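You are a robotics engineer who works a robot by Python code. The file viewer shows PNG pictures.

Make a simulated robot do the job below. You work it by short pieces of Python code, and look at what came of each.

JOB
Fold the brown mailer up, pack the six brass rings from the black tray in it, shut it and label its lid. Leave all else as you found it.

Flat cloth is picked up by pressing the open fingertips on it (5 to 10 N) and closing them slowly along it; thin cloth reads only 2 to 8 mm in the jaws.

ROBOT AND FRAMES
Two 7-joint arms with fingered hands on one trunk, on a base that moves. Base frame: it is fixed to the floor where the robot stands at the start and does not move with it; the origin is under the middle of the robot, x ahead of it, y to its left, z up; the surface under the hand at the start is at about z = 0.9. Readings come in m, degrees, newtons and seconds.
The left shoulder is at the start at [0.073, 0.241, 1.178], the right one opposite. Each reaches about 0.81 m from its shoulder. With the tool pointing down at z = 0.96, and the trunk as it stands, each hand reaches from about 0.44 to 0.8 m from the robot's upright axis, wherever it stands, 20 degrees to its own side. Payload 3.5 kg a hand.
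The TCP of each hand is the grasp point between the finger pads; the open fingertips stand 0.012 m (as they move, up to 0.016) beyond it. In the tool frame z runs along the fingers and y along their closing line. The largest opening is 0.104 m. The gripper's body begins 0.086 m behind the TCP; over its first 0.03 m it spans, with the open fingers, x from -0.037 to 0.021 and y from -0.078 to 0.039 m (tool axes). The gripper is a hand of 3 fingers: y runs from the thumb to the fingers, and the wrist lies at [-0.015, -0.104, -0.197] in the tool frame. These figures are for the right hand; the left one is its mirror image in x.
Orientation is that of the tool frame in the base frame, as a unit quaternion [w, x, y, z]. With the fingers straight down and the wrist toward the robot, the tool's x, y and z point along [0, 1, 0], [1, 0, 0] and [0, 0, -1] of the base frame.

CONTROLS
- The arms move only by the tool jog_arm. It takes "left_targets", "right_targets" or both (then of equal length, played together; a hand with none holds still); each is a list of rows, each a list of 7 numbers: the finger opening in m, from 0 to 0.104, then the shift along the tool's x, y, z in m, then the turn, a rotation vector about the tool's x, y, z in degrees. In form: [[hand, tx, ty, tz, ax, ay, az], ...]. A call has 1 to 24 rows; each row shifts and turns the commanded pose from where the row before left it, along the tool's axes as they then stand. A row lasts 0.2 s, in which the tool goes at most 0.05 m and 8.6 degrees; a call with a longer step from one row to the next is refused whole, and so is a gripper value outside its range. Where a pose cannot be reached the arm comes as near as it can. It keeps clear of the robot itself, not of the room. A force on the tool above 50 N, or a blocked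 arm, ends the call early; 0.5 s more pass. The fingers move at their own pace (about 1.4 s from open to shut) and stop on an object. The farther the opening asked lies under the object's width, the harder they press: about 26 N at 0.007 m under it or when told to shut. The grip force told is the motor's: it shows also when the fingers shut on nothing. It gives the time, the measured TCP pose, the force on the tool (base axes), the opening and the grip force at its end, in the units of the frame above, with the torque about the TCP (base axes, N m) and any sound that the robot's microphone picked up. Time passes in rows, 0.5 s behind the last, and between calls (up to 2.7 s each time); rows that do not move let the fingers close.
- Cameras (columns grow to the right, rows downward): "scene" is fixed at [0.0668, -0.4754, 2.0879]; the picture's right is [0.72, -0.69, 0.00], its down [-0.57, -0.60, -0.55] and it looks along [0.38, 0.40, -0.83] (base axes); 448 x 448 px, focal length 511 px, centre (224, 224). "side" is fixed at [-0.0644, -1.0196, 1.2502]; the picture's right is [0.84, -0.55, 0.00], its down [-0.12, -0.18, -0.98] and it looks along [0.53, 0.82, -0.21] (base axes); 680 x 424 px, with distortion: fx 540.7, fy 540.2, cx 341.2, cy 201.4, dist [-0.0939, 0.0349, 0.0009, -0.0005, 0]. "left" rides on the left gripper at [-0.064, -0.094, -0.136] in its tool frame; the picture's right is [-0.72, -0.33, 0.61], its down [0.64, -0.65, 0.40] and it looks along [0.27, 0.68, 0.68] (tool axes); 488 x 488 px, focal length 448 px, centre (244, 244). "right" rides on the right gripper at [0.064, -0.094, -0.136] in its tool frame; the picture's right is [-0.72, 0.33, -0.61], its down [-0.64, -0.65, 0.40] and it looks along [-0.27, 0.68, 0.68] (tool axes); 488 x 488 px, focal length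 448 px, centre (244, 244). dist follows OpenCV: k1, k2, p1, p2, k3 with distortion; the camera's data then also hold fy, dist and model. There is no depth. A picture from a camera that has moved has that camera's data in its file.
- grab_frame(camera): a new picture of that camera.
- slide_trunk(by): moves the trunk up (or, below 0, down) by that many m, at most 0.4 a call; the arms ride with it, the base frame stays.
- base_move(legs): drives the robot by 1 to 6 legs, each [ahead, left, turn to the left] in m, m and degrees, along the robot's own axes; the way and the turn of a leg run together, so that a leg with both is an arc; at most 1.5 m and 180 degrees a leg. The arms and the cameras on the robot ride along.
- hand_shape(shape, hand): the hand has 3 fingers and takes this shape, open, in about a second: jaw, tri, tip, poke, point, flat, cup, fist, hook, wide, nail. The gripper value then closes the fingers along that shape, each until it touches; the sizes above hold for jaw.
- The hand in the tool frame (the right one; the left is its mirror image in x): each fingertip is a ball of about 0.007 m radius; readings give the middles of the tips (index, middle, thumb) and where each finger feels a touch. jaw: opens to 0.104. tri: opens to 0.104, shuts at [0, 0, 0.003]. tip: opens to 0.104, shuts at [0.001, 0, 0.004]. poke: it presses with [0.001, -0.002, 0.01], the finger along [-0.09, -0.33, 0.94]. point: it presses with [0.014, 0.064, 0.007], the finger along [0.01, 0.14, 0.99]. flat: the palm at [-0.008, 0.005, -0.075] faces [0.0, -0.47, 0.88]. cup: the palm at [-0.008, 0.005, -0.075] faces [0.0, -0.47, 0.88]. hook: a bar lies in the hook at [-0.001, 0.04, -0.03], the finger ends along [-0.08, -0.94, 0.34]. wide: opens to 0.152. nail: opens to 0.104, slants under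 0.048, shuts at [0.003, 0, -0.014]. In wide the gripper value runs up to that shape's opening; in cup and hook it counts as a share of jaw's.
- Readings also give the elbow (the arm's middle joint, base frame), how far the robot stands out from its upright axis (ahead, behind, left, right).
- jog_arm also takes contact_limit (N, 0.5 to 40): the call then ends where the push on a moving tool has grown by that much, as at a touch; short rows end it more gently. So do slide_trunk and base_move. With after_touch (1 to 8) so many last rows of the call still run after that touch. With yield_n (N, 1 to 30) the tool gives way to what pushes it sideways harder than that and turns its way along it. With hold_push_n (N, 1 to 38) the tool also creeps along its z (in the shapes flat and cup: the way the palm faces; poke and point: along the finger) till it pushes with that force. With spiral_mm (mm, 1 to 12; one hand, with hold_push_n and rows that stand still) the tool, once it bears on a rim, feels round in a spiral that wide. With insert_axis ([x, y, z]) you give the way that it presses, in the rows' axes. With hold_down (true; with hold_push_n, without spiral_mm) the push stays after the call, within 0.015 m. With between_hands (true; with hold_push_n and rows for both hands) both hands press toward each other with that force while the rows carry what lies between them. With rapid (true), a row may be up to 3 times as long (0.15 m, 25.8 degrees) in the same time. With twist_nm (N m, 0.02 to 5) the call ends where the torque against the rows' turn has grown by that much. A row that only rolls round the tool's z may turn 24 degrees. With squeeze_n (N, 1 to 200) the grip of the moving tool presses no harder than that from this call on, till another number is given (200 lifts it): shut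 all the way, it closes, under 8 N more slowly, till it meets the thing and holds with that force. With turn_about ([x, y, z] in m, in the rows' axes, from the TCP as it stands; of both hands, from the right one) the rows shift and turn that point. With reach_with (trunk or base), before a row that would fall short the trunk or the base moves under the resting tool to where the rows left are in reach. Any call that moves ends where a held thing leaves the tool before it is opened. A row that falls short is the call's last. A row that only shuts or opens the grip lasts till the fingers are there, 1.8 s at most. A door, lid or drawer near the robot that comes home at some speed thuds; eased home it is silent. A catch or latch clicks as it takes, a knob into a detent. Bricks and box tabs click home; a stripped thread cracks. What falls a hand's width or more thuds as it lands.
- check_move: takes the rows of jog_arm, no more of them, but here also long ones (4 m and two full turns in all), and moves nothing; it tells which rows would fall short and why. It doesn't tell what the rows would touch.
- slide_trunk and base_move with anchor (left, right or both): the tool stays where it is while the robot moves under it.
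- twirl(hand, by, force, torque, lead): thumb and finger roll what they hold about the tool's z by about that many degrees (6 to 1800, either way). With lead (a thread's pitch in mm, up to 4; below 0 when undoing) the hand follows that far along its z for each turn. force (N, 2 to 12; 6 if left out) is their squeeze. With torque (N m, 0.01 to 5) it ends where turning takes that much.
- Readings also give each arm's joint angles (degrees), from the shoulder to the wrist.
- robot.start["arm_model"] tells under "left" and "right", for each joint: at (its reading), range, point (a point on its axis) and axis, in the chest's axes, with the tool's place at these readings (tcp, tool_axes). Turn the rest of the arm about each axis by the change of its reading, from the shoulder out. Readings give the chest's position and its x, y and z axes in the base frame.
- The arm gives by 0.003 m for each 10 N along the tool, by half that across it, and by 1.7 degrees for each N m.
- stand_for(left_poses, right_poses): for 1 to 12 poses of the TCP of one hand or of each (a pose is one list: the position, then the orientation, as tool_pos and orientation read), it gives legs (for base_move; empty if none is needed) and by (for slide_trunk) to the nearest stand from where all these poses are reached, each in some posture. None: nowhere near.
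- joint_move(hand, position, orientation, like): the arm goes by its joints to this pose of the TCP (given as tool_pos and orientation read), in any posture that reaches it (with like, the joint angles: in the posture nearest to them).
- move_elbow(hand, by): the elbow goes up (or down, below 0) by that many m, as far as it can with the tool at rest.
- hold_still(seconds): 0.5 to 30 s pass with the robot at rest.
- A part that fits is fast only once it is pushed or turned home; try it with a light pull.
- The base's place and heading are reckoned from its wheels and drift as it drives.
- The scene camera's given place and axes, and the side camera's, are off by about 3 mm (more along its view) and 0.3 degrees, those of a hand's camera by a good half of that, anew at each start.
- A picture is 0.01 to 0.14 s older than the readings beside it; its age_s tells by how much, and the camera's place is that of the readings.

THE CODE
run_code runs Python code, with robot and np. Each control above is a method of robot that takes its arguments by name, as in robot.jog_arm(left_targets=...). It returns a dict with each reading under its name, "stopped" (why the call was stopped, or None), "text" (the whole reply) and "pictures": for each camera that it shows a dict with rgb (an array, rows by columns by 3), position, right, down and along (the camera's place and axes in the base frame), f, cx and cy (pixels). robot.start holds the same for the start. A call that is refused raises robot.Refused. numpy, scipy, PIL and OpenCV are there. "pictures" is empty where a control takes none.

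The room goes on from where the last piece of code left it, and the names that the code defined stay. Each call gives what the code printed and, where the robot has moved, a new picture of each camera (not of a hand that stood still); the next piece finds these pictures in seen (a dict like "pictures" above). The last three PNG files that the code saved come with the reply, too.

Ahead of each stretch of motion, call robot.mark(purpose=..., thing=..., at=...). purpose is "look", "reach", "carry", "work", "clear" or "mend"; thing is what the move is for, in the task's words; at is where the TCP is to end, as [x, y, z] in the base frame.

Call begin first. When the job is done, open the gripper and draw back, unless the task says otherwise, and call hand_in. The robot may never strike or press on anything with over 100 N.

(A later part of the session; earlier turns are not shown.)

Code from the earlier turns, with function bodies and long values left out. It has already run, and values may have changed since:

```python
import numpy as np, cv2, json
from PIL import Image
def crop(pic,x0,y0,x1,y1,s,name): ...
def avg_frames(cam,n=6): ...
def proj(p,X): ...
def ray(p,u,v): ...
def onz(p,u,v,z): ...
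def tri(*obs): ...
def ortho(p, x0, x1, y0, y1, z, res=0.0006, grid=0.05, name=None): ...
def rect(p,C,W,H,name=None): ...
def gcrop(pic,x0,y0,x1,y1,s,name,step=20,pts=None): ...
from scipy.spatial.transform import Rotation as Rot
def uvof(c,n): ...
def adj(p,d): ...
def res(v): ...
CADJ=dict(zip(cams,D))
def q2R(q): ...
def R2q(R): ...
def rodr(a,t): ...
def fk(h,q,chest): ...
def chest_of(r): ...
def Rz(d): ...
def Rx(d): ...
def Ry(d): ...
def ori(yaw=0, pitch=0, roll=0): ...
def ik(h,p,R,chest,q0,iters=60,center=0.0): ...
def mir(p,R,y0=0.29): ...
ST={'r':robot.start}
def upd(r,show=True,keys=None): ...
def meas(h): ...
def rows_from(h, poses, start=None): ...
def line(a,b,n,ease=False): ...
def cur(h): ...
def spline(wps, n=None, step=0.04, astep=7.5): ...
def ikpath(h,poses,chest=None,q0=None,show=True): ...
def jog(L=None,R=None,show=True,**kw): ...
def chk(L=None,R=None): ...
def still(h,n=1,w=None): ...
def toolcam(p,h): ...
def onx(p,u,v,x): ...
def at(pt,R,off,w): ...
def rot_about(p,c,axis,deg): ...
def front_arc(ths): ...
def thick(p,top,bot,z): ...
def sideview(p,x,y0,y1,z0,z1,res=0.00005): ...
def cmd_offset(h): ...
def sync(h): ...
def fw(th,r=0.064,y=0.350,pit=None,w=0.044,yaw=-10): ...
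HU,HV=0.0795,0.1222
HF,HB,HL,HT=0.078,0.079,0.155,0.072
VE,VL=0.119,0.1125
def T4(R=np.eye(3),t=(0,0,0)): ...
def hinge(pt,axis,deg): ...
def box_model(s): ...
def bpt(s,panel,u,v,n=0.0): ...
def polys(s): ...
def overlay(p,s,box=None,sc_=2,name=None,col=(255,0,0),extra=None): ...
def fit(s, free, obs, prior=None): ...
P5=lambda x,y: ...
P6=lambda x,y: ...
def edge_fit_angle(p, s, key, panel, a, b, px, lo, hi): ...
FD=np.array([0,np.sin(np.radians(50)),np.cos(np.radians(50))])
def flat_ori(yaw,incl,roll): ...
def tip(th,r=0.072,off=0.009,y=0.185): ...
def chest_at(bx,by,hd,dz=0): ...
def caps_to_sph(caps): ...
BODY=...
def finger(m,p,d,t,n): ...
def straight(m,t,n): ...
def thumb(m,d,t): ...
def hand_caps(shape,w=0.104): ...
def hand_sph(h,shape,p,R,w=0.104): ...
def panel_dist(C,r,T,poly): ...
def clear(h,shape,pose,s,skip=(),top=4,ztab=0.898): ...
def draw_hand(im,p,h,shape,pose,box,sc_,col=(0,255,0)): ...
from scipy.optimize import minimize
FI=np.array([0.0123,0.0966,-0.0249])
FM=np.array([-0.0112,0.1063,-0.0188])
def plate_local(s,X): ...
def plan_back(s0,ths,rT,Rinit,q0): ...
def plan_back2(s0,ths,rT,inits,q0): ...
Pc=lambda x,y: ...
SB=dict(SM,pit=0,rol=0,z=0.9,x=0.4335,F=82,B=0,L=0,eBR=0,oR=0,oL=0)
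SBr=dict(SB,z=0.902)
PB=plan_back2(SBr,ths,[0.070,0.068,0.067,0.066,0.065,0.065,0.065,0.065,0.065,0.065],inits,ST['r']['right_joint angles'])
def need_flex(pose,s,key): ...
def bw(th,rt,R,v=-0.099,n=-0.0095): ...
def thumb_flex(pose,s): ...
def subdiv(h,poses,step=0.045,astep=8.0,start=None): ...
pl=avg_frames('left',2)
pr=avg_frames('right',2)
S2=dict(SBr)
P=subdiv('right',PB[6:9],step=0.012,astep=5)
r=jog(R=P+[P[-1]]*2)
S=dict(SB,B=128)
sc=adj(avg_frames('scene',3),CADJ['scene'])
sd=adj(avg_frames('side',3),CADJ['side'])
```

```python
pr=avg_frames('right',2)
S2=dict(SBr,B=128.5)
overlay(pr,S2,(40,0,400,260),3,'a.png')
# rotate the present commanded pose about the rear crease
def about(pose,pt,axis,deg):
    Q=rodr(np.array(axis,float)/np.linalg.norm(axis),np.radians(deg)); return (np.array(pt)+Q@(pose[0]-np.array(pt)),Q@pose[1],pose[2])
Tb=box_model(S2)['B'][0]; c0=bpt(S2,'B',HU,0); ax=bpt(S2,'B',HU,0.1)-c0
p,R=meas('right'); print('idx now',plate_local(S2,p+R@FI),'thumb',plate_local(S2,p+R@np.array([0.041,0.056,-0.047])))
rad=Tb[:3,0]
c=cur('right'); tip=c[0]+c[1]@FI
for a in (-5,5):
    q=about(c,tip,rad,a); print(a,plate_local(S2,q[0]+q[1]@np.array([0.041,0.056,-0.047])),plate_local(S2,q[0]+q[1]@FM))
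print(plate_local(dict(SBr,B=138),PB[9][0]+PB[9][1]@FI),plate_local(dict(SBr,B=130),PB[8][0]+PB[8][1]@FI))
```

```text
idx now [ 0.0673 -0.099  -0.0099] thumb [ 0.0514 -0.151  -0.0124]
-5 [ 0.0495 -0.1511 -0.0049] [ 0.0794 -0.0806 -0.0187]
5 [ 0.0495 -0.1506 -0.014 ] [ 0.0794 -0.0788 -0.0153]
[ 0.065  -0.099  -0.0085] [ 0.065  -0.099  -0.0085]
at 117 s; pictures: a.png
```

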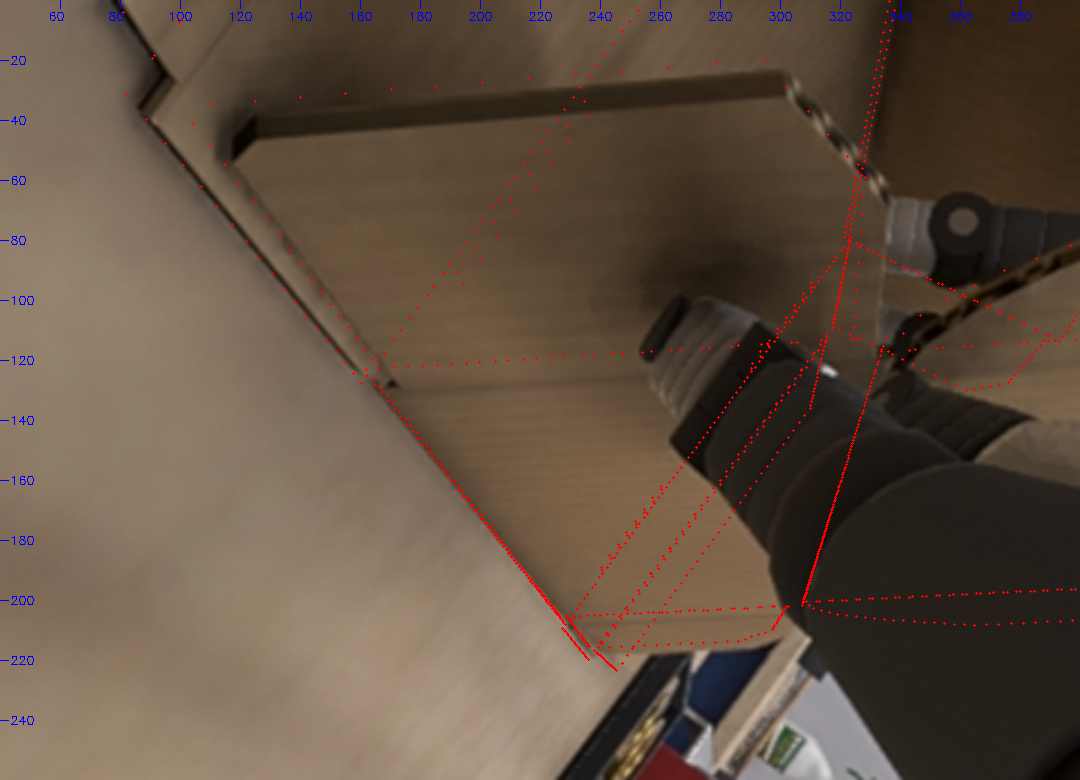

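```python
def pen_cost(h,shape,pose,s,touch=(),skip=(),marg=0.003,ztab=0.8995,xedge=0.30,M=None,sides=None):
    C,r,n=hand_sph(h,shape,*pose); M=M or box_model(s); c=0
    for k,(T,poly) in M.items():
        if k.startswith('slot') or k in skip: continue
        d,z,ins=panel_dist(C,r,T,poly)
        if sides and k in sides: d=np.where(ins&(z*sides[k]<0)&(abs(z)<0.03),-abs(z)-r,d)
        m=np.where(r>0.012,marg+0.003,0 if k in touch else marg)
        c+=(np.minimum(d-m,0)**2).sum()*1e6*0.5
    dz=C[:,2]-r-ztab; dx=xedge-C[:,0]-r
    d=np.where(C[:,0]>xedge,dz,np.where(C[:,2]<ztab,dx,np.hypot(C[:,0]-xedge,C[:,2]-ztab)-r))
    c+=(np.minimum(d-np.where(r>0.02,0.015,0.004),0)**2).sum()*1e6
    return c
def plan_push(h,shape,w,states,panel,uvs,inits,tip,rt=0.0072,q0=None,ch=None,side=-1,sig=(6,4,8),touch=(),skip=(),ztab=0.8995,xedge=0.30,show=True):
    ch=ch or chest_of(ST['r']); out=[]; q=np.array(q0 if q0 is not None else ST['r'][h+'_joint angles'],float)
    for s,uv,Rn in zip(states,uvs,inits):
        M=box_model(s); T=M[panel][0]; gap=uv[2] if len(uv)>2 else 0
        def pose(x):
            R=Rot.from_rotvec(x[3:6]*0.2).as_matrix()@Rn
            t=(T@np.array([uv[0]+x[0]*0.01,uv[1]+x[1]*0.01,-0.00125+side*(0.00125+rt+gap+x[2]*0.01),1]))[:3]
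            return t-R@tip,R,w
        def cost(x):
            return pen_cost(h,shape,pose(x),s,touch=(panel,)+tuple(touch),skip=skip,M=M,sides={panel:side},ztab=ztab,xedge=xedge)+(x[0]*10/sig[0])**2+(x[1]*10/sig[1])**2+(x[2]*10/2)**2+(np.degrees(np.linalg.norm(x[3:6]*0.2))/sig[2])**2
        so=minimize(cost,np.zeros(6),method='L-BFGS-B',options=dict(maxiter=40,eps=1e-3))
        ps=pose(so.x); q,e,m,pts=ik(h,ps[0],ps[1],ch,q,60,0.2)
        if show: print('c %.1f'%so.fun,'dx',np.round(so.x[:3]*10,1),'rot %.0f'%np.degrees(np.linalg.norm(so.x[3:]*0.2)),'p',np.round(ps[0],3),'e %.3f m %.0f'%(e,m),np.round(q).astype(int),clear(h,shape,ps,s,top=3,skip=skip))
        out.append(ps)
    return out
def fdesc(R):
    d=R@FD; yaw=np.degrees(np.arctan2(d[1],d[0])); inc=-np.degrees(np.arcsin(d[2]))
    Q=R@flat_ori(yaw,inc,0).T; return round(yaw),round(inc),round(-np.degrees(Rot.from_matrix(Q).as_rotvec()@d))
print([fdesc(p[1]) for p in PB])
```

```text
[(105, 12, 6), (104, 12, 20), (101, 12, 34), (99, 12, 46), (97, 17, 56), (95, 20, 64), (95, 21, 72), (96, 22, 78), (97, 22, 82), (97, 22, 85)]
at 117 s; pictures: none, as the robot has not moved
```

```python
base=dict(SBr,B=87,F=82)
angs=[0,0,30,60,90,110,130]
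sts=[dict(base,eBR=a) for a in angs]
uvs=[(HU+0.056,-(VE+0.045),0.008)]+[(HU+0.056,-(VE+0.045))]*2+[(HU+0.054,-(VE+0.047))]*4
ini=[flat_ori(y,i,r) for y,i,r in [(120,20,65),(120,20,65),(112,18,60),(102,16,55),(92,15,50),(84,15,50),(76,15,50)]]
PE=plan_push('right','flat',0.104,sts,'eBR',uvs,ini,FM,ztab=0.902)
print([fdesc(p[1]) for p in PE])
pL=(meas('left')[0],meas('left')[1],0.104)
for F in (120,130,137): print(F,clear('left','jaw',pL,dict(SB,B=87,F=F),skip=('floor',)))
```

```text
c 0.0 dx [0. 0. 0.] rot 0 p [0.632 0.066 0.937] e 0.047 m 1 [  78   33  -31   14  100 -113 -171] [(8, 'eBR', 'm3'), (20, 'table', 'th3'), (35, 'oR', 'i3')]
c 0.0 dx [0. 0. 0.] rot 0 p [0.624 0.066 0.938] e 0.020 m 1 [  73   36  -31   24  105 -112 -171] [(0, 'eBR', 'm3'), (20, 'table', 'th3'), (32, 'oR', 'i3')]
c 0.0 dx [0. 0. 0.] rot 0 p [0.591 0.052 0.93 ] e 0.000 m 14 [  51   46  -19   57  113 -101 -152] [(0, 'eBR', 'm3'), (16, 'iR', 'th3'), (20, 'table', 'th3')]
c 0.0 dx [0. 0. 0.] rot 0 p [0.555 0.048 0.921] e 0.000 m 24 [  29   48   -2   79  112  -91 -136] [(0, 'eBR', 'm3'), (15, 'iR', 'th3'), (17, 'sR', 'th3')]
c 0.0 dx [ 0. -0. -0.] rot 0 p [0.527 0.057 0.916] e 0.000 m 35 [  14   46    9   96  108  -80 -121] [(0, 'eBR', 'm3'), (16, 'oR', 'th3'), (17, 'sR', 'th3')]
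c 0.0 dx [ 0. -0. -0.] rot 0 p [0.515 0.066 0.916] e 0.000 m 37 [   6   43   14  107  102  -72 -113] [(0, 'eBR', 'm3'), (16, 'oR', 'th3'), (19, 'table', 'cam')]
c 0.0 dx [-0. -0. -0.] rot 0 p [0.508 0.076 0.916] e 0.000 m 29 [   0   41   16  115   94  -63 -104] [(0, 'eBR', 'm3'), (16, 'oR', 'th3'), (19, 'table', 'cam')]
[(120, 20, 65), (120, 20, 65), (112, 18, 60), (102, 16, 55), (92, 15, 50), (84, 15, 50), (76, 15, 50)]
120 [(-11, 'table', 'th3'), (-1, 'F', 'i1'), (82, 'B', 'm2'), (92, 'L', 'm1')]
130 [(-11, 'table', 'th3'), (-5, 'F', 'i1'), (82, 'B', 'm2'), (92, 'L', 'm1')]
137 [(-11, 'table', 'th3'), (-5, 'F', 'i1'), (82, 'B', 'm2'), (92, 'L', 'm1')]
at 117 s; pictures: none, as the robot has not moved
```

```python
ini=[flat_ori(y,i,r) for y,i,r in [(104,20,65),(104,20,65),(102,18,60),(98,16,55),(92,15,50),(84,15,50),(76,15,50)]]
uvs[0]=(HU+0.056,-(VE+0.045),0.014)
PE=plan_push('right','flat',0.104,sts,'eBR',uvs,ini,FM,ztab=0.902)
print([fdesc(p[1]) for p in PE])
c=cur('right'); tip=c[0]+c[1]@FI
q1=about(about(c,tip,rad,5),c0,ax,-7.3)
print(plate_local(dict(SBr,B=135.8),q1[0]+q1[1]@FI+np.array([1,-0.4,3.6])*1e-3))
back=[PB[7],PB[6],(PB[5][0]+np.array([0.006,-0.012,0]),PB[5][1],0.104),PE[0]]
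P1=line(c,q1,3)+[q1]*2
P2=spline([q1]+back,step=0.014,astep=5)
print(len(P1),len(P2))
for p in P2[-6:]: print(clear('right','flat',p,dict(SBr,B=87),top=3))
chk(R=P1+P2)
```

```text
c 0.0 dx [0. 0. 0.] rot 0 p [0.625 0.04  0.937] e 0.000 m 18 [  51   45  -15   55  108  -97 -154] [(11, 'eBR', 'i3'), (20, 'table', 'th3'), (33, 'iR', 'th3')]
c 0.4 dx [-0.  -0.   0.5] rot 4 p [0.615 0.045 0.941] e 0.000 m 16 [  50   45  -14   58  109  -98 -156] [(0, 'eBR', 'i3'), (20, 'table', 'th3'), (28, 'iR', 'th3')]
c 0.0 dx [0. 0. 0.] rot 0 p [0.581 0.037 0.93 ] e 0.000 m 22 [  36   48   -5   72  111  -93 -143] [(0, 'eBR', 'm3'), (16, 'iR', 'th3'), (20, 'table', 'th3')]
c 0.0 dx [0. 0. 0.] rot 0 p [0.551 0.043 0.921] e 0.000 m 27 [  24   47    3   84  111  -88 -133] [(0, 'eBR', 'm3'), (15, 'iR', 'th3'), (17, 'sR', 'th3')]
c 0.0 dx [ 0. -0. -0.] rot 0 p [0.527 0.057 0.916] e 0.000 m 35 [  14   46    9   96  108  -80 -121] [(0, 'eBR', 'm3'), (16, 'oR', 'th3'), (17, 'sR', 'th3')]
c 0.0 dx [ 0. -0. -0.] rot 0 p [0.515 0.066 0.916] e 0.000 m 37 [   6   43   14  107  102  -72 -113] [(0, 'eBR', 'm3'), (16, 'oR', 'th3'), (19, 'table', 'cam')]
c 0.0 dx [-0. -0. -0.] rot 0 p [0.508 0.076 0.916] e 0.000 m 29 [   0   41   16  115   94  -63 -104] [(0, 'eBR', 'm3'), (16, 'oR', 'th3'), (19, 'table', 'cam')]
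[(104, 20, 65), (106, 21, 68), (102, 18, 60), (98, 16, 55), (92, 15, 50), (84, 15, 50), (76, 15, 50)]
[ 0.0671 -0.0994 -0.01  ]
5 11
[(1, 'eBR', 'i2'), (2, 'B', 'i3'), (5, 'dR', 'i2')]
[(6, 'B', 'i3'), (6, 'eBR', 'i3'), (11, 'L', 'm3')]
[(8, 'eBR', 'i3'), (13, 'B', 'm3'), (15, 'L', 'm3')]
[(11, 'eBR', 'i3'), (18, 'B', 'm3'), (20, 'dR', 'm3')]
[(12, 'eBR', 'i3'), (25, 'table', 'th3'), (28, 'B', 'm3')]
[(11, 'eBR', 'i3'), (20, 'table', 'th3'), (33, 'iR', 'th3')]
every row is in reach
at 117 s; pictures: scene, side
```

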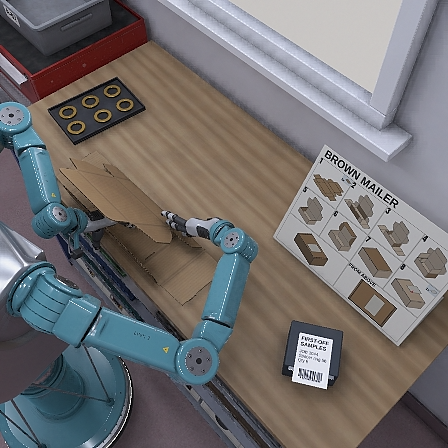

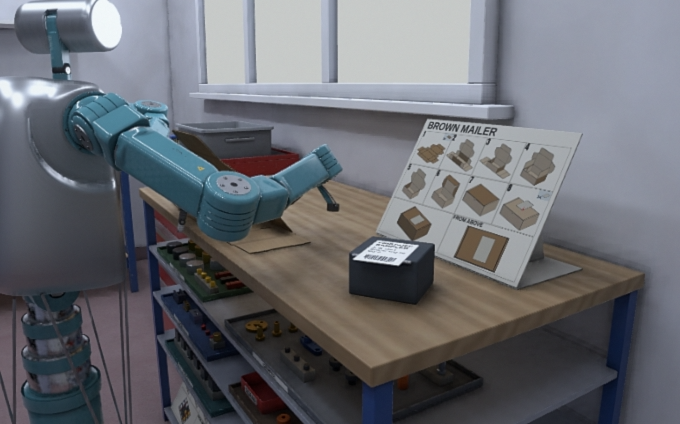

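```python
print(BODY)
def env_clear(h,shape,poses,ch=None,q0=None,every=1):
    o=ikpath(h,poses,chest=ch,q0=q0,show=False)
    for i,(ps,(q,e,m,pts)) in enumerate(zip(poses,o)):
        if i%every and i!=len(poses)-1: continue
        C,r,n=hand_sph(h,shape,*ps)
        t=np.linspace(0,1,12)[:,None]; A=np.vstack([pts[1]+(pts[3]-pts[1])*t,pts[3]+(pts[5]-pts[3])*t]); C=np.vstack([C,A]); r=np.r_[r,[0.055]*12,[0.05]*12]
        # card plane
        nrm=np.array([-0.27,0,0.153]); nrm/=np.linalg.norm(nrm); dpl=(C-[0.677,0,0.9])@nrm; dy=np.maximum(np.maximum(C[:,1]+0.03,-0.45-C[:,1]),0); dzc=np.maximum(C[:,2]-1.18,0)
        dc=np.sqrt(np.maximum(dpl,0)**2+dy**2+dzc**2)-r
        Q=(C-[0.485,-0.30,0.9375])@Rz(-35); dd=np.linalg.norm(np.maximum(np.abs(Q)-[0.075,0.055,0.0375],0),axis=1)-r
        dt=np.where(C[:,0]>0.31,C[:,2]-0.9,np.hypot(C[:,0]-0.31,np.maximum(C[:,2]-0.9,0)))-r
        print(i,np.round(ps[0],3),'card %.0f disp %.0f table(arm) %.0f'%(dc.min()*1e3,dd.min()*1e3,dt[-24:].min()*1e3),'e %.3f m %.0f'%(e,m),np.round(q).astype(int),'elb',np.round(pts[3],2),'wr',np.round(pts[5],2))
env_clear('right','flat',P2[-4:]+PE[1:])
```

```text
[((0.005, 0.02, -0.086), (0.002, -0.045, -0.122), 0.016, 'palm'), ((-0.012, 0.02, -0.086), (-0.014, -0.045, -0.122), 0.016, 'palm'), ((-0.015, -0.058, -0.136), (-0.015, -0.085, -0.172), 0.034, 'wrist'), ((-0.015, -0.104, -0.197), (-0.015, -0.104, -0.197), 0.056, 'j6'), ((0.068, -0.102, -0.144), (0.068, -0.102, -0.144), 0.021, 'cam'), ((0.06, -0.098, -0.15), (-0.015, -0.075, -0.158), 0.007, 'stalk')]
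0 [0.618 0.079 0.953] card 103 disp 69 table(arm) 71 e 0.000 m 31 [  44   48  -16   73  111  -83 -141] elb [ 0.3  -0.13  1.03] wr [ 0.58 -0.11  1.07]
1 [0.622 0.067 0.948] card 92 disp 65 table(arm) 68 e 0.000 m 26 [  46   45  -13   68  108  -89 -145] elb [ 0.31 -0.12  1.02] wr [ 0.58 -0.12  1.07]
2 [0.624 0.054 0.942] card 82 disp 61 table(arm) 73 e 0.000 m 22 [  48   44  -13   62  108  -93 -149] elb [ 0.32 -0.12  1.03] wr [ 0.59 -0.13  1.06]
3 [0.625 0.04  0.937] card 73 disp 56 table(arm) 81 e 0.000 m 18 [  51   45  -14   55  108  -97 -154] elb [ 0.32 -0.12  1.04] wr [ 0.6  -0.15  1.05]
4 [0.615 0.045 0.941] card 75 disp 56 table(arm) 78 e 0.000 m 16 [  50   45  -14   58  109  -98 -156] elb [ 0.32 -0.12  1.03] wr [ 0.6  -0.15  1.06]
5 [0.581 0.037 0.93 ] card 117 disp 36 table(arm) 62 e 0.000 m 23 [  36   48   -6   72  112  -92 -143] elb [ 0.28 -0.14  1.01] wr [ 0.55 -0.15  1.05]
6 [0.551 0.043 0.921] card 151 disp 32 table(arm) 52 e 0.000 m 28 [  24   48    2   84  112  -87 -133] elb [ 0.24 -0.15  0.99] wr [ 0.52 -0.15  1.04]
7 [0.527 0.057 0.916] card 180 disp 46 table(arm) 47 e 0.000 m 36 [  14   46    9   96  109  -79 -121] elb [ 0.21 -0.16  0.98] wr [ 0.48 -0.13  1.03]
8 [0.515 0.066 0.916] card 204 disp 63 table(arm) 47 e 0.000 m 37 [   5   44   14  107  103  -71 -113] elb [ 0.17 -0.16  0.96] wr [ 0.44 -0.11  1.03]
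9 [0.508 0.076 0.916] card 223 disp 88 table(arm) 50 e 0.000 m 29 [  -1   42   16  115   95  -63 -104] elb [ 0.15 -0.15  0.96] wr [ 0.41 -0.09  1.03]
at 117 s; pictures: none, as the robot has not moved
```

```python
robot.mark(purpose='work',thing='mailer rear wall',at=[float(x) for x in q1[0]])
r=jog(R=P1)
print(r['right_touch'],r['right_mean force'],r['left_mean force'])
scO=adj(r['pictures']['scene'],CADJ['scene']); sdO=adj(r['pictures']['side'],CADJ['side'])
if not r['stopped']:
    robot.mark(purpose='reach',thing='mailer rear right ear',at=[float(x) for x in PE[0][0]])
    r=jog(R=P2)
overlay(scO,dict(SB,B=135.5),(40,120,260,300),4,'a.png')
sc=adj(avg_frames('scene',3),CADJ['scene']); sd=adj(avg_frames('side',3),CADJ['side'])
S=dict(SB,B=87)
overlay(sc,S,(60,60,300,300),4,'b.png'); overlay(sd,S,(150,70,380,300),4,'c.png')
```

```text
t 118.3 stopped None
  left [0.3603, 0.2615, 0.9061] F [-4.7, 1.3, 20.6] w 0.1034 0.0 q [95, -2, -107, 121, 38, -94, 112]
  right [0.5578, 0.1307, 0.9904] F [4.3, -1.0, 3.3] w 0.0957 0.2 q [34, 63, -23, 102, 120, -60, -156]
  extra {'left_mean force': [-4.77, 1.51, 21.45], 'left_still pressing with': 22, 'left_touch': [None, [0.0099, 0.0613, 0.0107], None], 'right_mean force': [4.09, -0.15, 3.06], 'right_touch': [[0.0149, 0.1027, -0.023], None, None], "right joints allow a turn about the tool's z of": [190.0, -190.0]}
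   right meas-cmd mm [ 0.8 -0.1  3.2] deg [ 0.5  0.2 -0.1] tips [[0.0107, 0.0963, -0.0233], [-0.0113, 0.104, -0.0161], [0.0405, 0.056, -0.0473]]
[[0.0149, 0.1027, -0.023], None, None] [4.09, -0.15, 3.06] [-4.77, 1.51, 21.45]
Traceback (most recent call last):
  File "code80", line 5, in <module>
    scO=adj(r['pictures']['scene'],CADJ['scene']); sdO=adj(r['pictures']['side'],CADJ['side'])
            ~~~~~~~~~~~~~^^^^^^^^^
KeyError: 'scene'
at 118 s; pictures: scene, right, side
```

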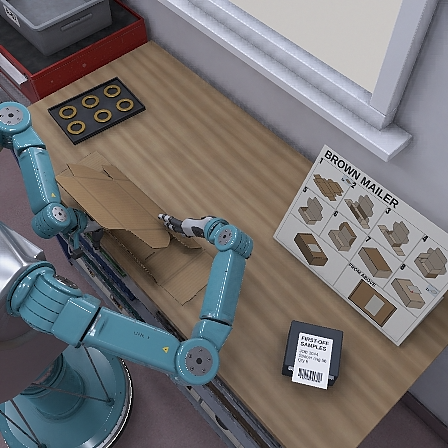

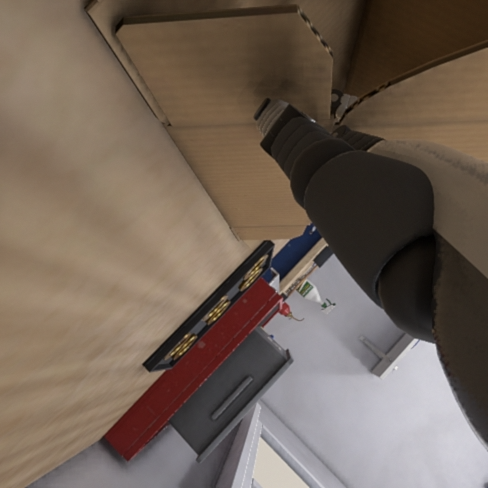

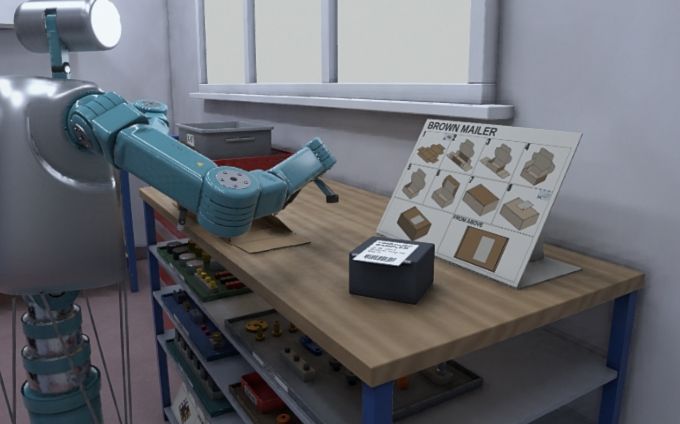

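```python
scO=adj(avg_frames('scene',2),CADJ['scene'])
robot.mark(purpose='reach',thing='mailer rear right ear',at=[float(x) for x in PE[0][0]])
r=jog(R=P2)
overlay(scO,dict(SB,B=135.5),(40,120,260,300),4,'a.png')
sc=adj(avg_frames('scene',3),CADJ['scene']); sd=adj(avg_frames('side',3),CADJ['side'])
S=dict(SB,B=87)
overlay(sc,S,(60,60,300,300),4,'b.png'); overlay(sd,S,(150,70,380,300),4,'c.png')
```

```text
t 121.7 stopped None
  left [0.3585, 0.2616, 0.9055] F [-4.4, 1.4, 21.1] w 0.103 0.0 q [95, -2, -107, 121, 37, -94, 112]
  right [0.6238, 0.0413, 0.9345] F [-0.1, -0.1, 0.4] w 0.0001 0.1 q [55, 50, -30, 54, 120, -91, -158]
  extra {'left_still pressing with': 22, 'left_touch': [None, [0.0102, 0.0634, 0.0106], None], "right joints allow a turn about the tool's z of": [160.0, -30.0]}
   right meas-cmd mm [-1.   1.6 -2.3] deg [ 0.3 -0.   0. ] tips [[0.012, 0.0951, -0.0247], [-0.0113, 0.104, -0.0161], [0.0405, 0.056, -0.0473]]
at 122 s; pictures: scene, right, side, a.png, b.png, c.png
```

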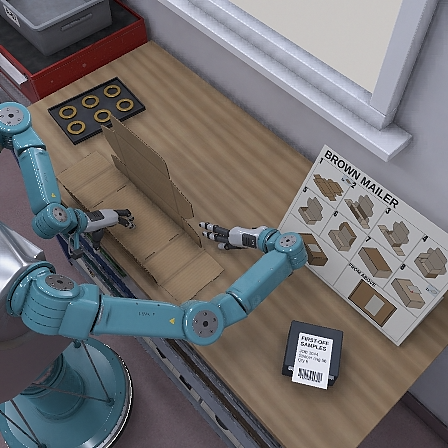

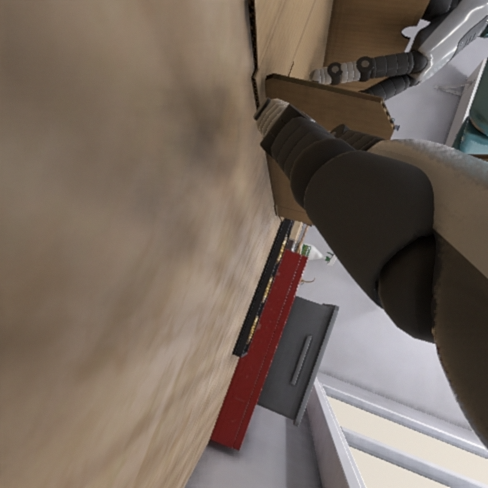

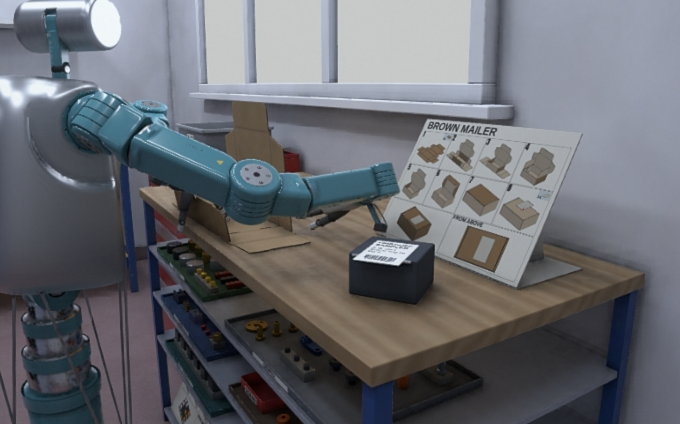

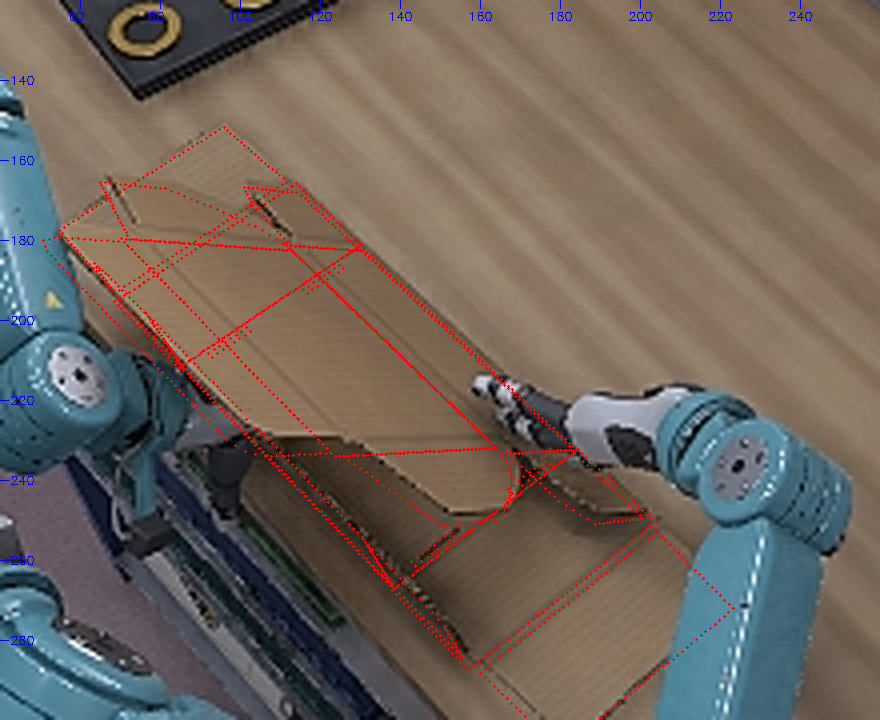

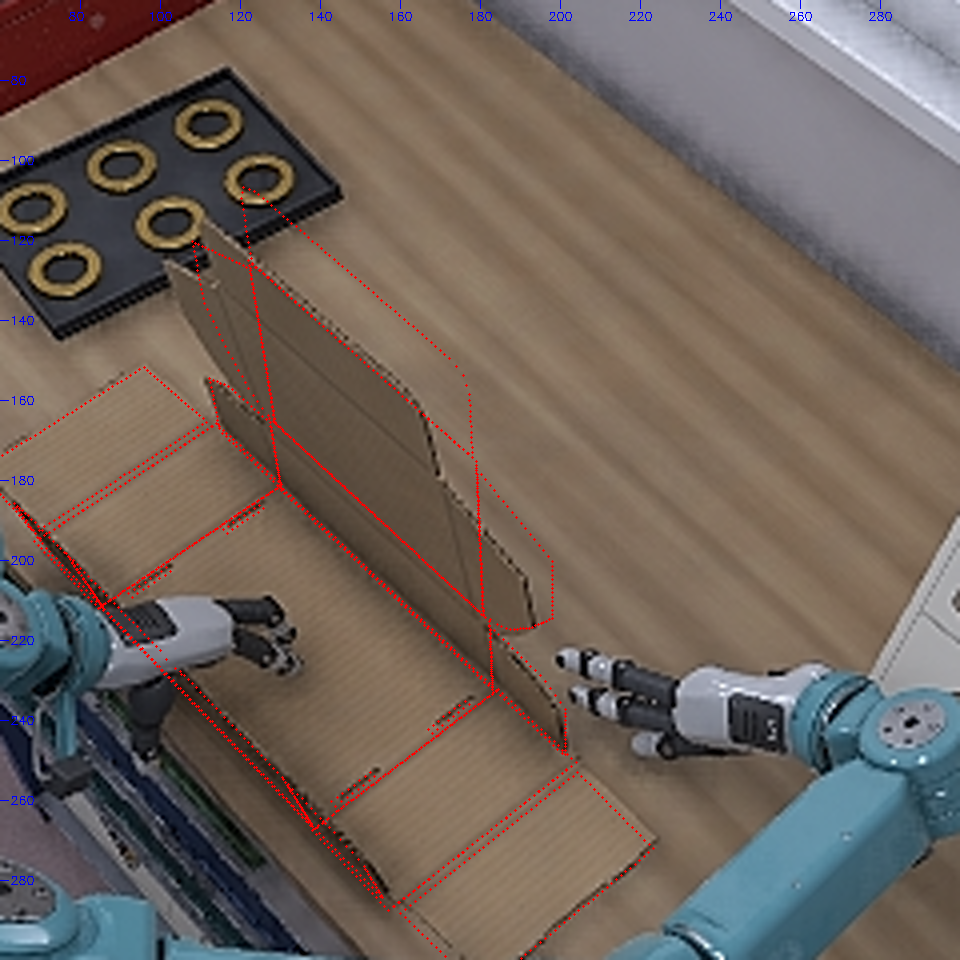

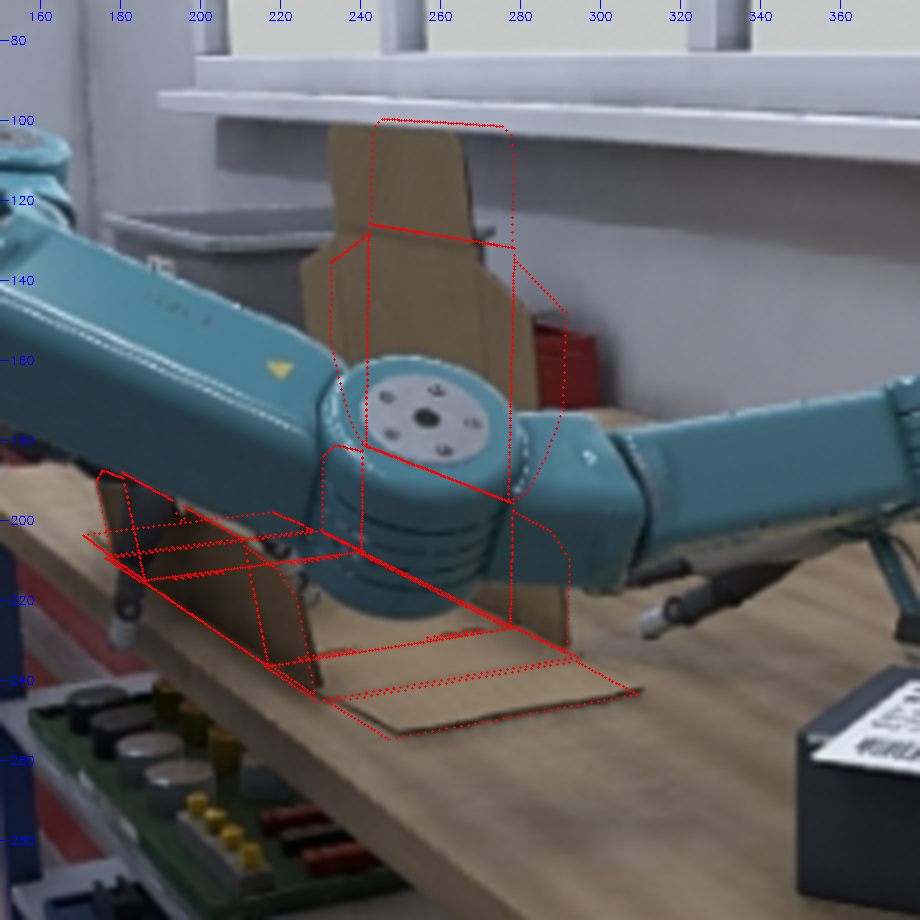

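```python
def lidang(sd,S):
    # angle from the tuck's near vertical edge in the side picture
    g=sd['rgb'].astype(float); out=[]
    for v in (112,118,124):
        row=(g[v,:,0]-g[v,:,2]); seg=row[255:295]; i=np.argmax(seg[:-1]-seg[1:]); out.append((255+i+0.5,v))
    return out,edge_fit_angle(sd,S,'B','T',(HU+HB+HL,-0.109),(HU+HB+HL+0.055,-0.109),out,70,110)
sd=adj(avg_frames('side',3),CADJ['side']); print(lidang(sd,SB))
r=upd(robot.hold_still(seconds=5),False)
sd=adj(avg_frames('side',3),CADJ['side']); print(lidang(sd,SB), r['time_s'])
sc=adj(avg_frames('scene',3),CADJ['scene'])
S=dict(SB,B=lidang(sd,SB)[1][1])
overlay(sc,S,(60,60,300,300),4,'b.png'); overlay(sd,S,(150,70,380,300),4,'c.png')
```

```text
([(np.float64(266.5), 112), (np.float64(266.5), 118), (np.float64(267.5), 124)], (np.float64(0.23515918829228574), np.float64(93.5)))
([(np.float64(266.5), 112), (np.float64(266.5), 118), (np.float64(267.5), 124)], (np.float64(0.23515918829228574), np.float64(93.5))) 126.7
at 127 s; pictures: scene, side, b.png, c.png
```

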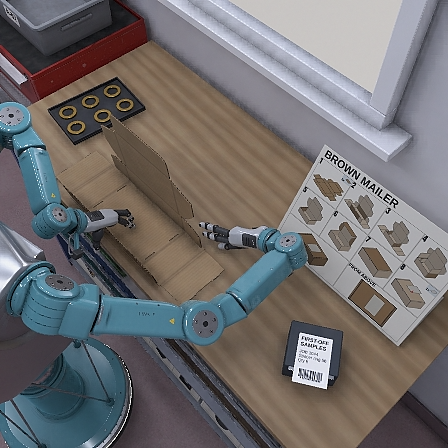

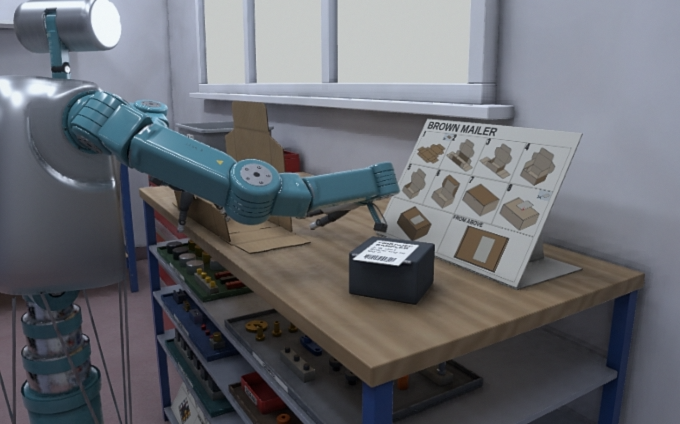

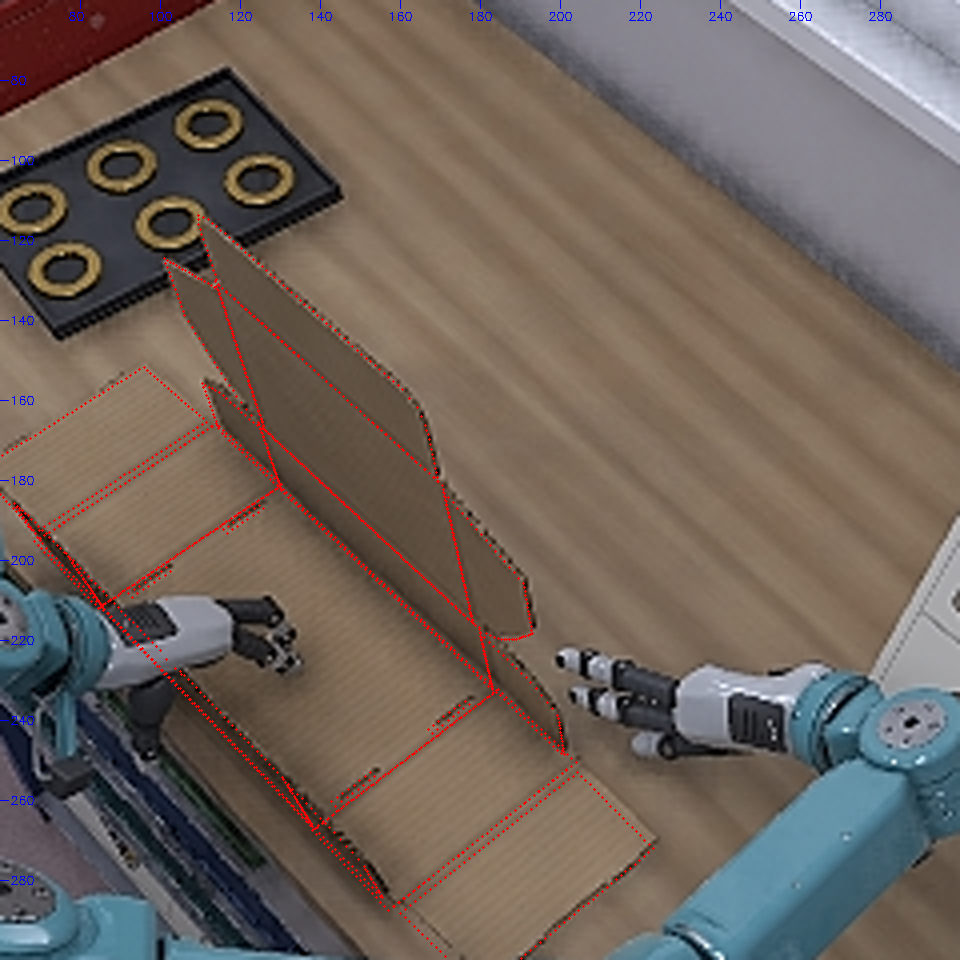

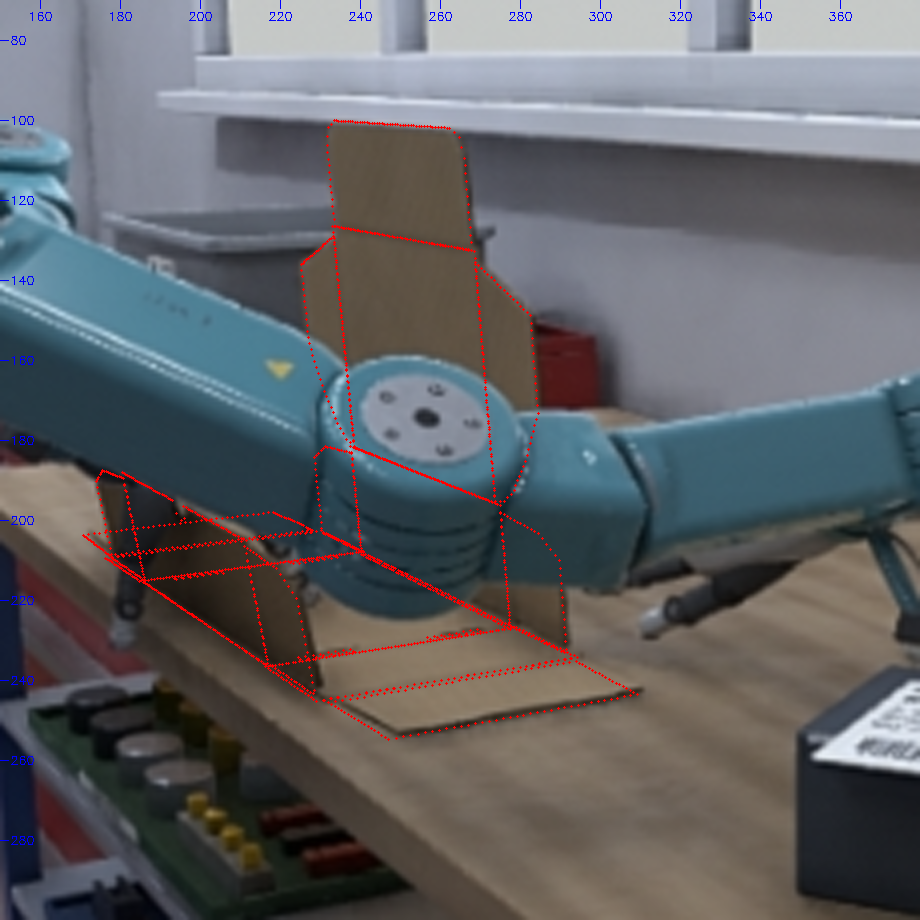

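```python
base=dict(SBr,B=93.5,F=82)
ths=[93.5,93.5,80,68,58,48]
sts=[dict(base,B=t) for t in ths]
uvs=[(HU+0.068,-0.098,0.010)]+[(HU+0.068,-0.098)]*5
ini=[flat_ori(y,i,r) for y,i,r in [(72,32,25),(72,32,25),(72,34,25),(72,36,25),(72,38,25),(72,40,25)]]
PK=plan_push('right','flat',0.104,sts,'B',uvs,ini,FM,side=1,ztab=0.902)
print([fdesc(p[1]) for p in PK])
c=cur('right'); print(c[0]+c[1]@FM, PK[0][0]+PK[0][1]@FM)
w1=at((0.528,0.056,0.966),flat_ori(97,24,52),FM,0.104)
w2=at((0.494,0.058,0.972),flat_ori(87,28,38),FM,0.104)
w3=at((0.485,0.11,0.972),flat_ori(78,31,28),FM,0.104)
Pa=spline([c,w1,w2,w3,PK[0]],step=0.03,astep=7)
for p in Pa: print(np.round(p[0]+p[1]@FM,3),clear('right','flat',p,base,top=3))
env_clear('right','flat',Pa+PK[1:])
```

```text
c 0.0 dx [0. 0. 0.] rot 0 p [0.482 0.063 0.937] e 0.000 m 22 [ 25  85 -27 122 101 -40 -59] [(10, 'B', 'm3'), (13, 'L', 'm3'), (14, 'dR', 'm2')]
c 0.0 dx [0. 0. 0.] rot 0 p [0.492 0.063 0.937] e 0.000 m 25 [ 23  81 -22 119  99 -45 -58] [(0, 'B', 'm3'), (3, 'L', 'm2'), (4, 'dR', 'm2')]
c 0.0 dx [0. 0. 0.] rot 0 p [0.508 0.062 0.942] e 0.000 m 28 [ 27  74 -20 116  94 -55 -56] [(0, 'B', 'm3'), (5, 'L', 'm3'), (6, 'dR', 'm2')]
c 0.0 dx [0. 0. 0.] rot 0 p [0.522 0.061 0.943] e 0.000 m 31 [ 34  71 -24 113  92 -60 -56] [(0, 'B', 'm3'), (6, 'L', 'm3'), (8, 'dR', 'm2')]
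c 0.0 dx [0. 0. 0.] rot 0 p [0.533 0.061 0.943] e 0.000 m 34 [ 41  69 -29 110  91 -63 -55] [(0, 'B', 'm3'), (6, 'L', 'm3'), (9, 'dR', 'm3')]
c 0.0 dx [0. 0. 0.] rot 0 p [0.543 0.06  0.94 ] e 0.000 m 37 [ 47  68 -35 107  90 -64 -55] [(0, 'B', 'm3'), (6, 'L', 'm3'), (10, 'dR', 'm3')]
[(72, 32, 25), (72, 32, 25), (72, 34, 25), (72, 36, 25), (72, 38, 25), (72, 40, 25)]
[0.5372 0.1009 0.9555] [0.4897 0.1672 0.9675]
[0.535 0.076 0.961] [(16, 'eBR', 'i3'), (28, 'table', 'th3'), (33, 'iR', 'th3')]
[0.531 0.059 0.964] [(18, 'eBR', 'm3'), (34, 'iR', 'th3'), (35, 'table', 'th3')]
[0.525 0.055 0.968] [(16, 'eBR', 'm3'), (38, 'iR', 'th3'), (42, 'table', 'th3')]
[0.512 0.055 0.97 ] [(12, 'eBR', 'm3'), (44, 'iR', 'th3'), (48, 'table', 'th3')]
[0.499 0.056 0.972] [(13, 'eBR', 'm3'), (49, 'iR', 'th3'), (53, 'table', 'th3')]
[0.491 0.062 0.972] [(15, 'eBR', 'm3'), (53, 'dR', 'm3'), (54, 'iR', 'th3')]
[0.485 0.083 0.973] [(15, 'eBR', 'm3'), (40, 'dR', 'm3'), (57, 'oR', 'i3')]
[0.485 0.11  0.972] [(14, 'eBR', 'm3'), (25, 'dR', 'm3'), (35, 'B', 'm3')]
[0.486 0.136 0.971] [(14, 'eBR', 'm3'), (16, 'B', 'm3'), (17, 'dR', 'm3')]
[0.49  0.167 0.967] [(10, 'B', 'm3'), (13, 'L', 'm3'), (14, 'dR', 'm2')]
0 [0.616 0.007 0.938] card 98 disp 50 table(arm) 97 e 0.000 m 21 [  50   51  -19   57  113  -94 -150] elb [ 0.31 -0.14  1.05] wr [ 0.59 -0.17  1.07]
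1 [ 0.604 -0.017  0.939] card 124 disp 48 table(arm) 98 e 0.000 m 21 [  46   54  -15   61  111  -94 -142] elb [ 0.29 -0.15  1.05] wr [ 0.57 -0.19  1.08]
2 [ 0.589 -0.028  0.94 ] card 142 disp 32 table(arm) 100 e 0.000 m 25 [  40   57  -11   69  112  -90 -133] elb [ 0.27 -0.17  1.05] wr [ 0.55 -0.19  1.09]
3 [ 0.567 -0.034  0.94 ] card 165 disp 20 table(arm) 108 e 0.000 m 29 [  30   60   -4   78  112  -86 -124] elb [ 0.25 -0.19  1.05] wr [ 0.52 -0.19  1.09]
4 [ 0.543 -0.038  0.941] card 189 disp 18 table(arm) 116 e 0.000 m 33 [  20   63    3   87  112  -82 -114] elb [ 0.22 -0.2   1.05] wr [ 0.5  -0.19  1.1 ]
5 [ 0.523 -0.037  0.941] card 208 disp 37 table(arm) 123 e 0.000 m 36 [  11   64   10   94  110  -79 -105] elb [ 0.2  -0.21  1.06] wr [ 0.47 -0.18  1.11]
6 [ 0.505 -0.019  0.941] card 222 disp 73 table(arm) 128 e 0.000 m 41 [  4  65  14 103 107 -74 -93] elb [ 0.19 -0.21  1.06] wr [ 0.45 -0.15  1.11]
7 [0.493 0.006 0.941] card 232 disp 112 table(arm) 134 e 0.000 m 33 [  1  66  14 111 102 -69 -79] elb [ 0.18 -0.22  1.06] wr [ 0.44 -0.12  1.12]
8 [0.486 0.032 0.939] card 242 disp 129 table(arm) 137 e 0.000 m 27 [  2  67  10 117  97 -64 -69] elb [ 0.18 -0.22  1.06] wr [ 0.43 -0.09  1.12]
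9 [0.482 0.063 0.937] card 250 disp 146 table(arm) 139 e 0.000 m 22 [  8  68   1 122  91 -59 -56] elb [ 0.2  -0.22  1.07] wr [ 0.42 -0.06  1.12]
10 [0.492 0.063 0.937] card 242 disp 142 table(arm) 138 e 0.000 m 25 [ 12  68  -3 119  91 -59 -57] elb [ 0.21 -0.21  1.07] wr [ 0.43 -0.06  1.12]
11 [0.508 0.062 0.942] card 231 disp 140 table(arm) 138 e 0.000 m 28 [ 22  68 -11 116  91 -62 -56] elb [ 0.22 -0.21  1.07] wr [ 0.45 -0.05  1.13]
12 [0.522 0.061 0.943] card 220 disp 137 table(arm) 132 e 0.000 m 31 [ 30  67 -17 113  89 -65 -56] elb [ 0.24 -0.2   1.07] wr [ 0.46 -0.04  1.13]
13 [0.533 0.061 0.943] card 210 disp 135 table(arm) 130 e 0.000 m 34 [ 36  66 -23 110  88 -67 -55] elb [ 0.25 -0.2   1.08] wr [ 0.48 -0.04  1.14]
14 [0.543 0.06  0.94 ] card 201 disp 133 table(arm) 129 e 0.000 m 37 [ 42  65 -28 107  87 -68 -55] elb [ 0.26 -0.19  1.08] wr [ 0.49 -0.03  1.14]
at 127 s; pictures: none, as the robot has not moved
```

```python
sc=adj(avg_frames('scene',8),CADJ['scene']); sd=adj(avg_frames('side',8),CADJ['side'])
gcrop(sc,270,310,350,400,11,'a.png',step=10); gcrop(sd,340,228,445,312,10,'b.png',step=10)
```

```text
at 127 s; pictures: a.png, b.png
```

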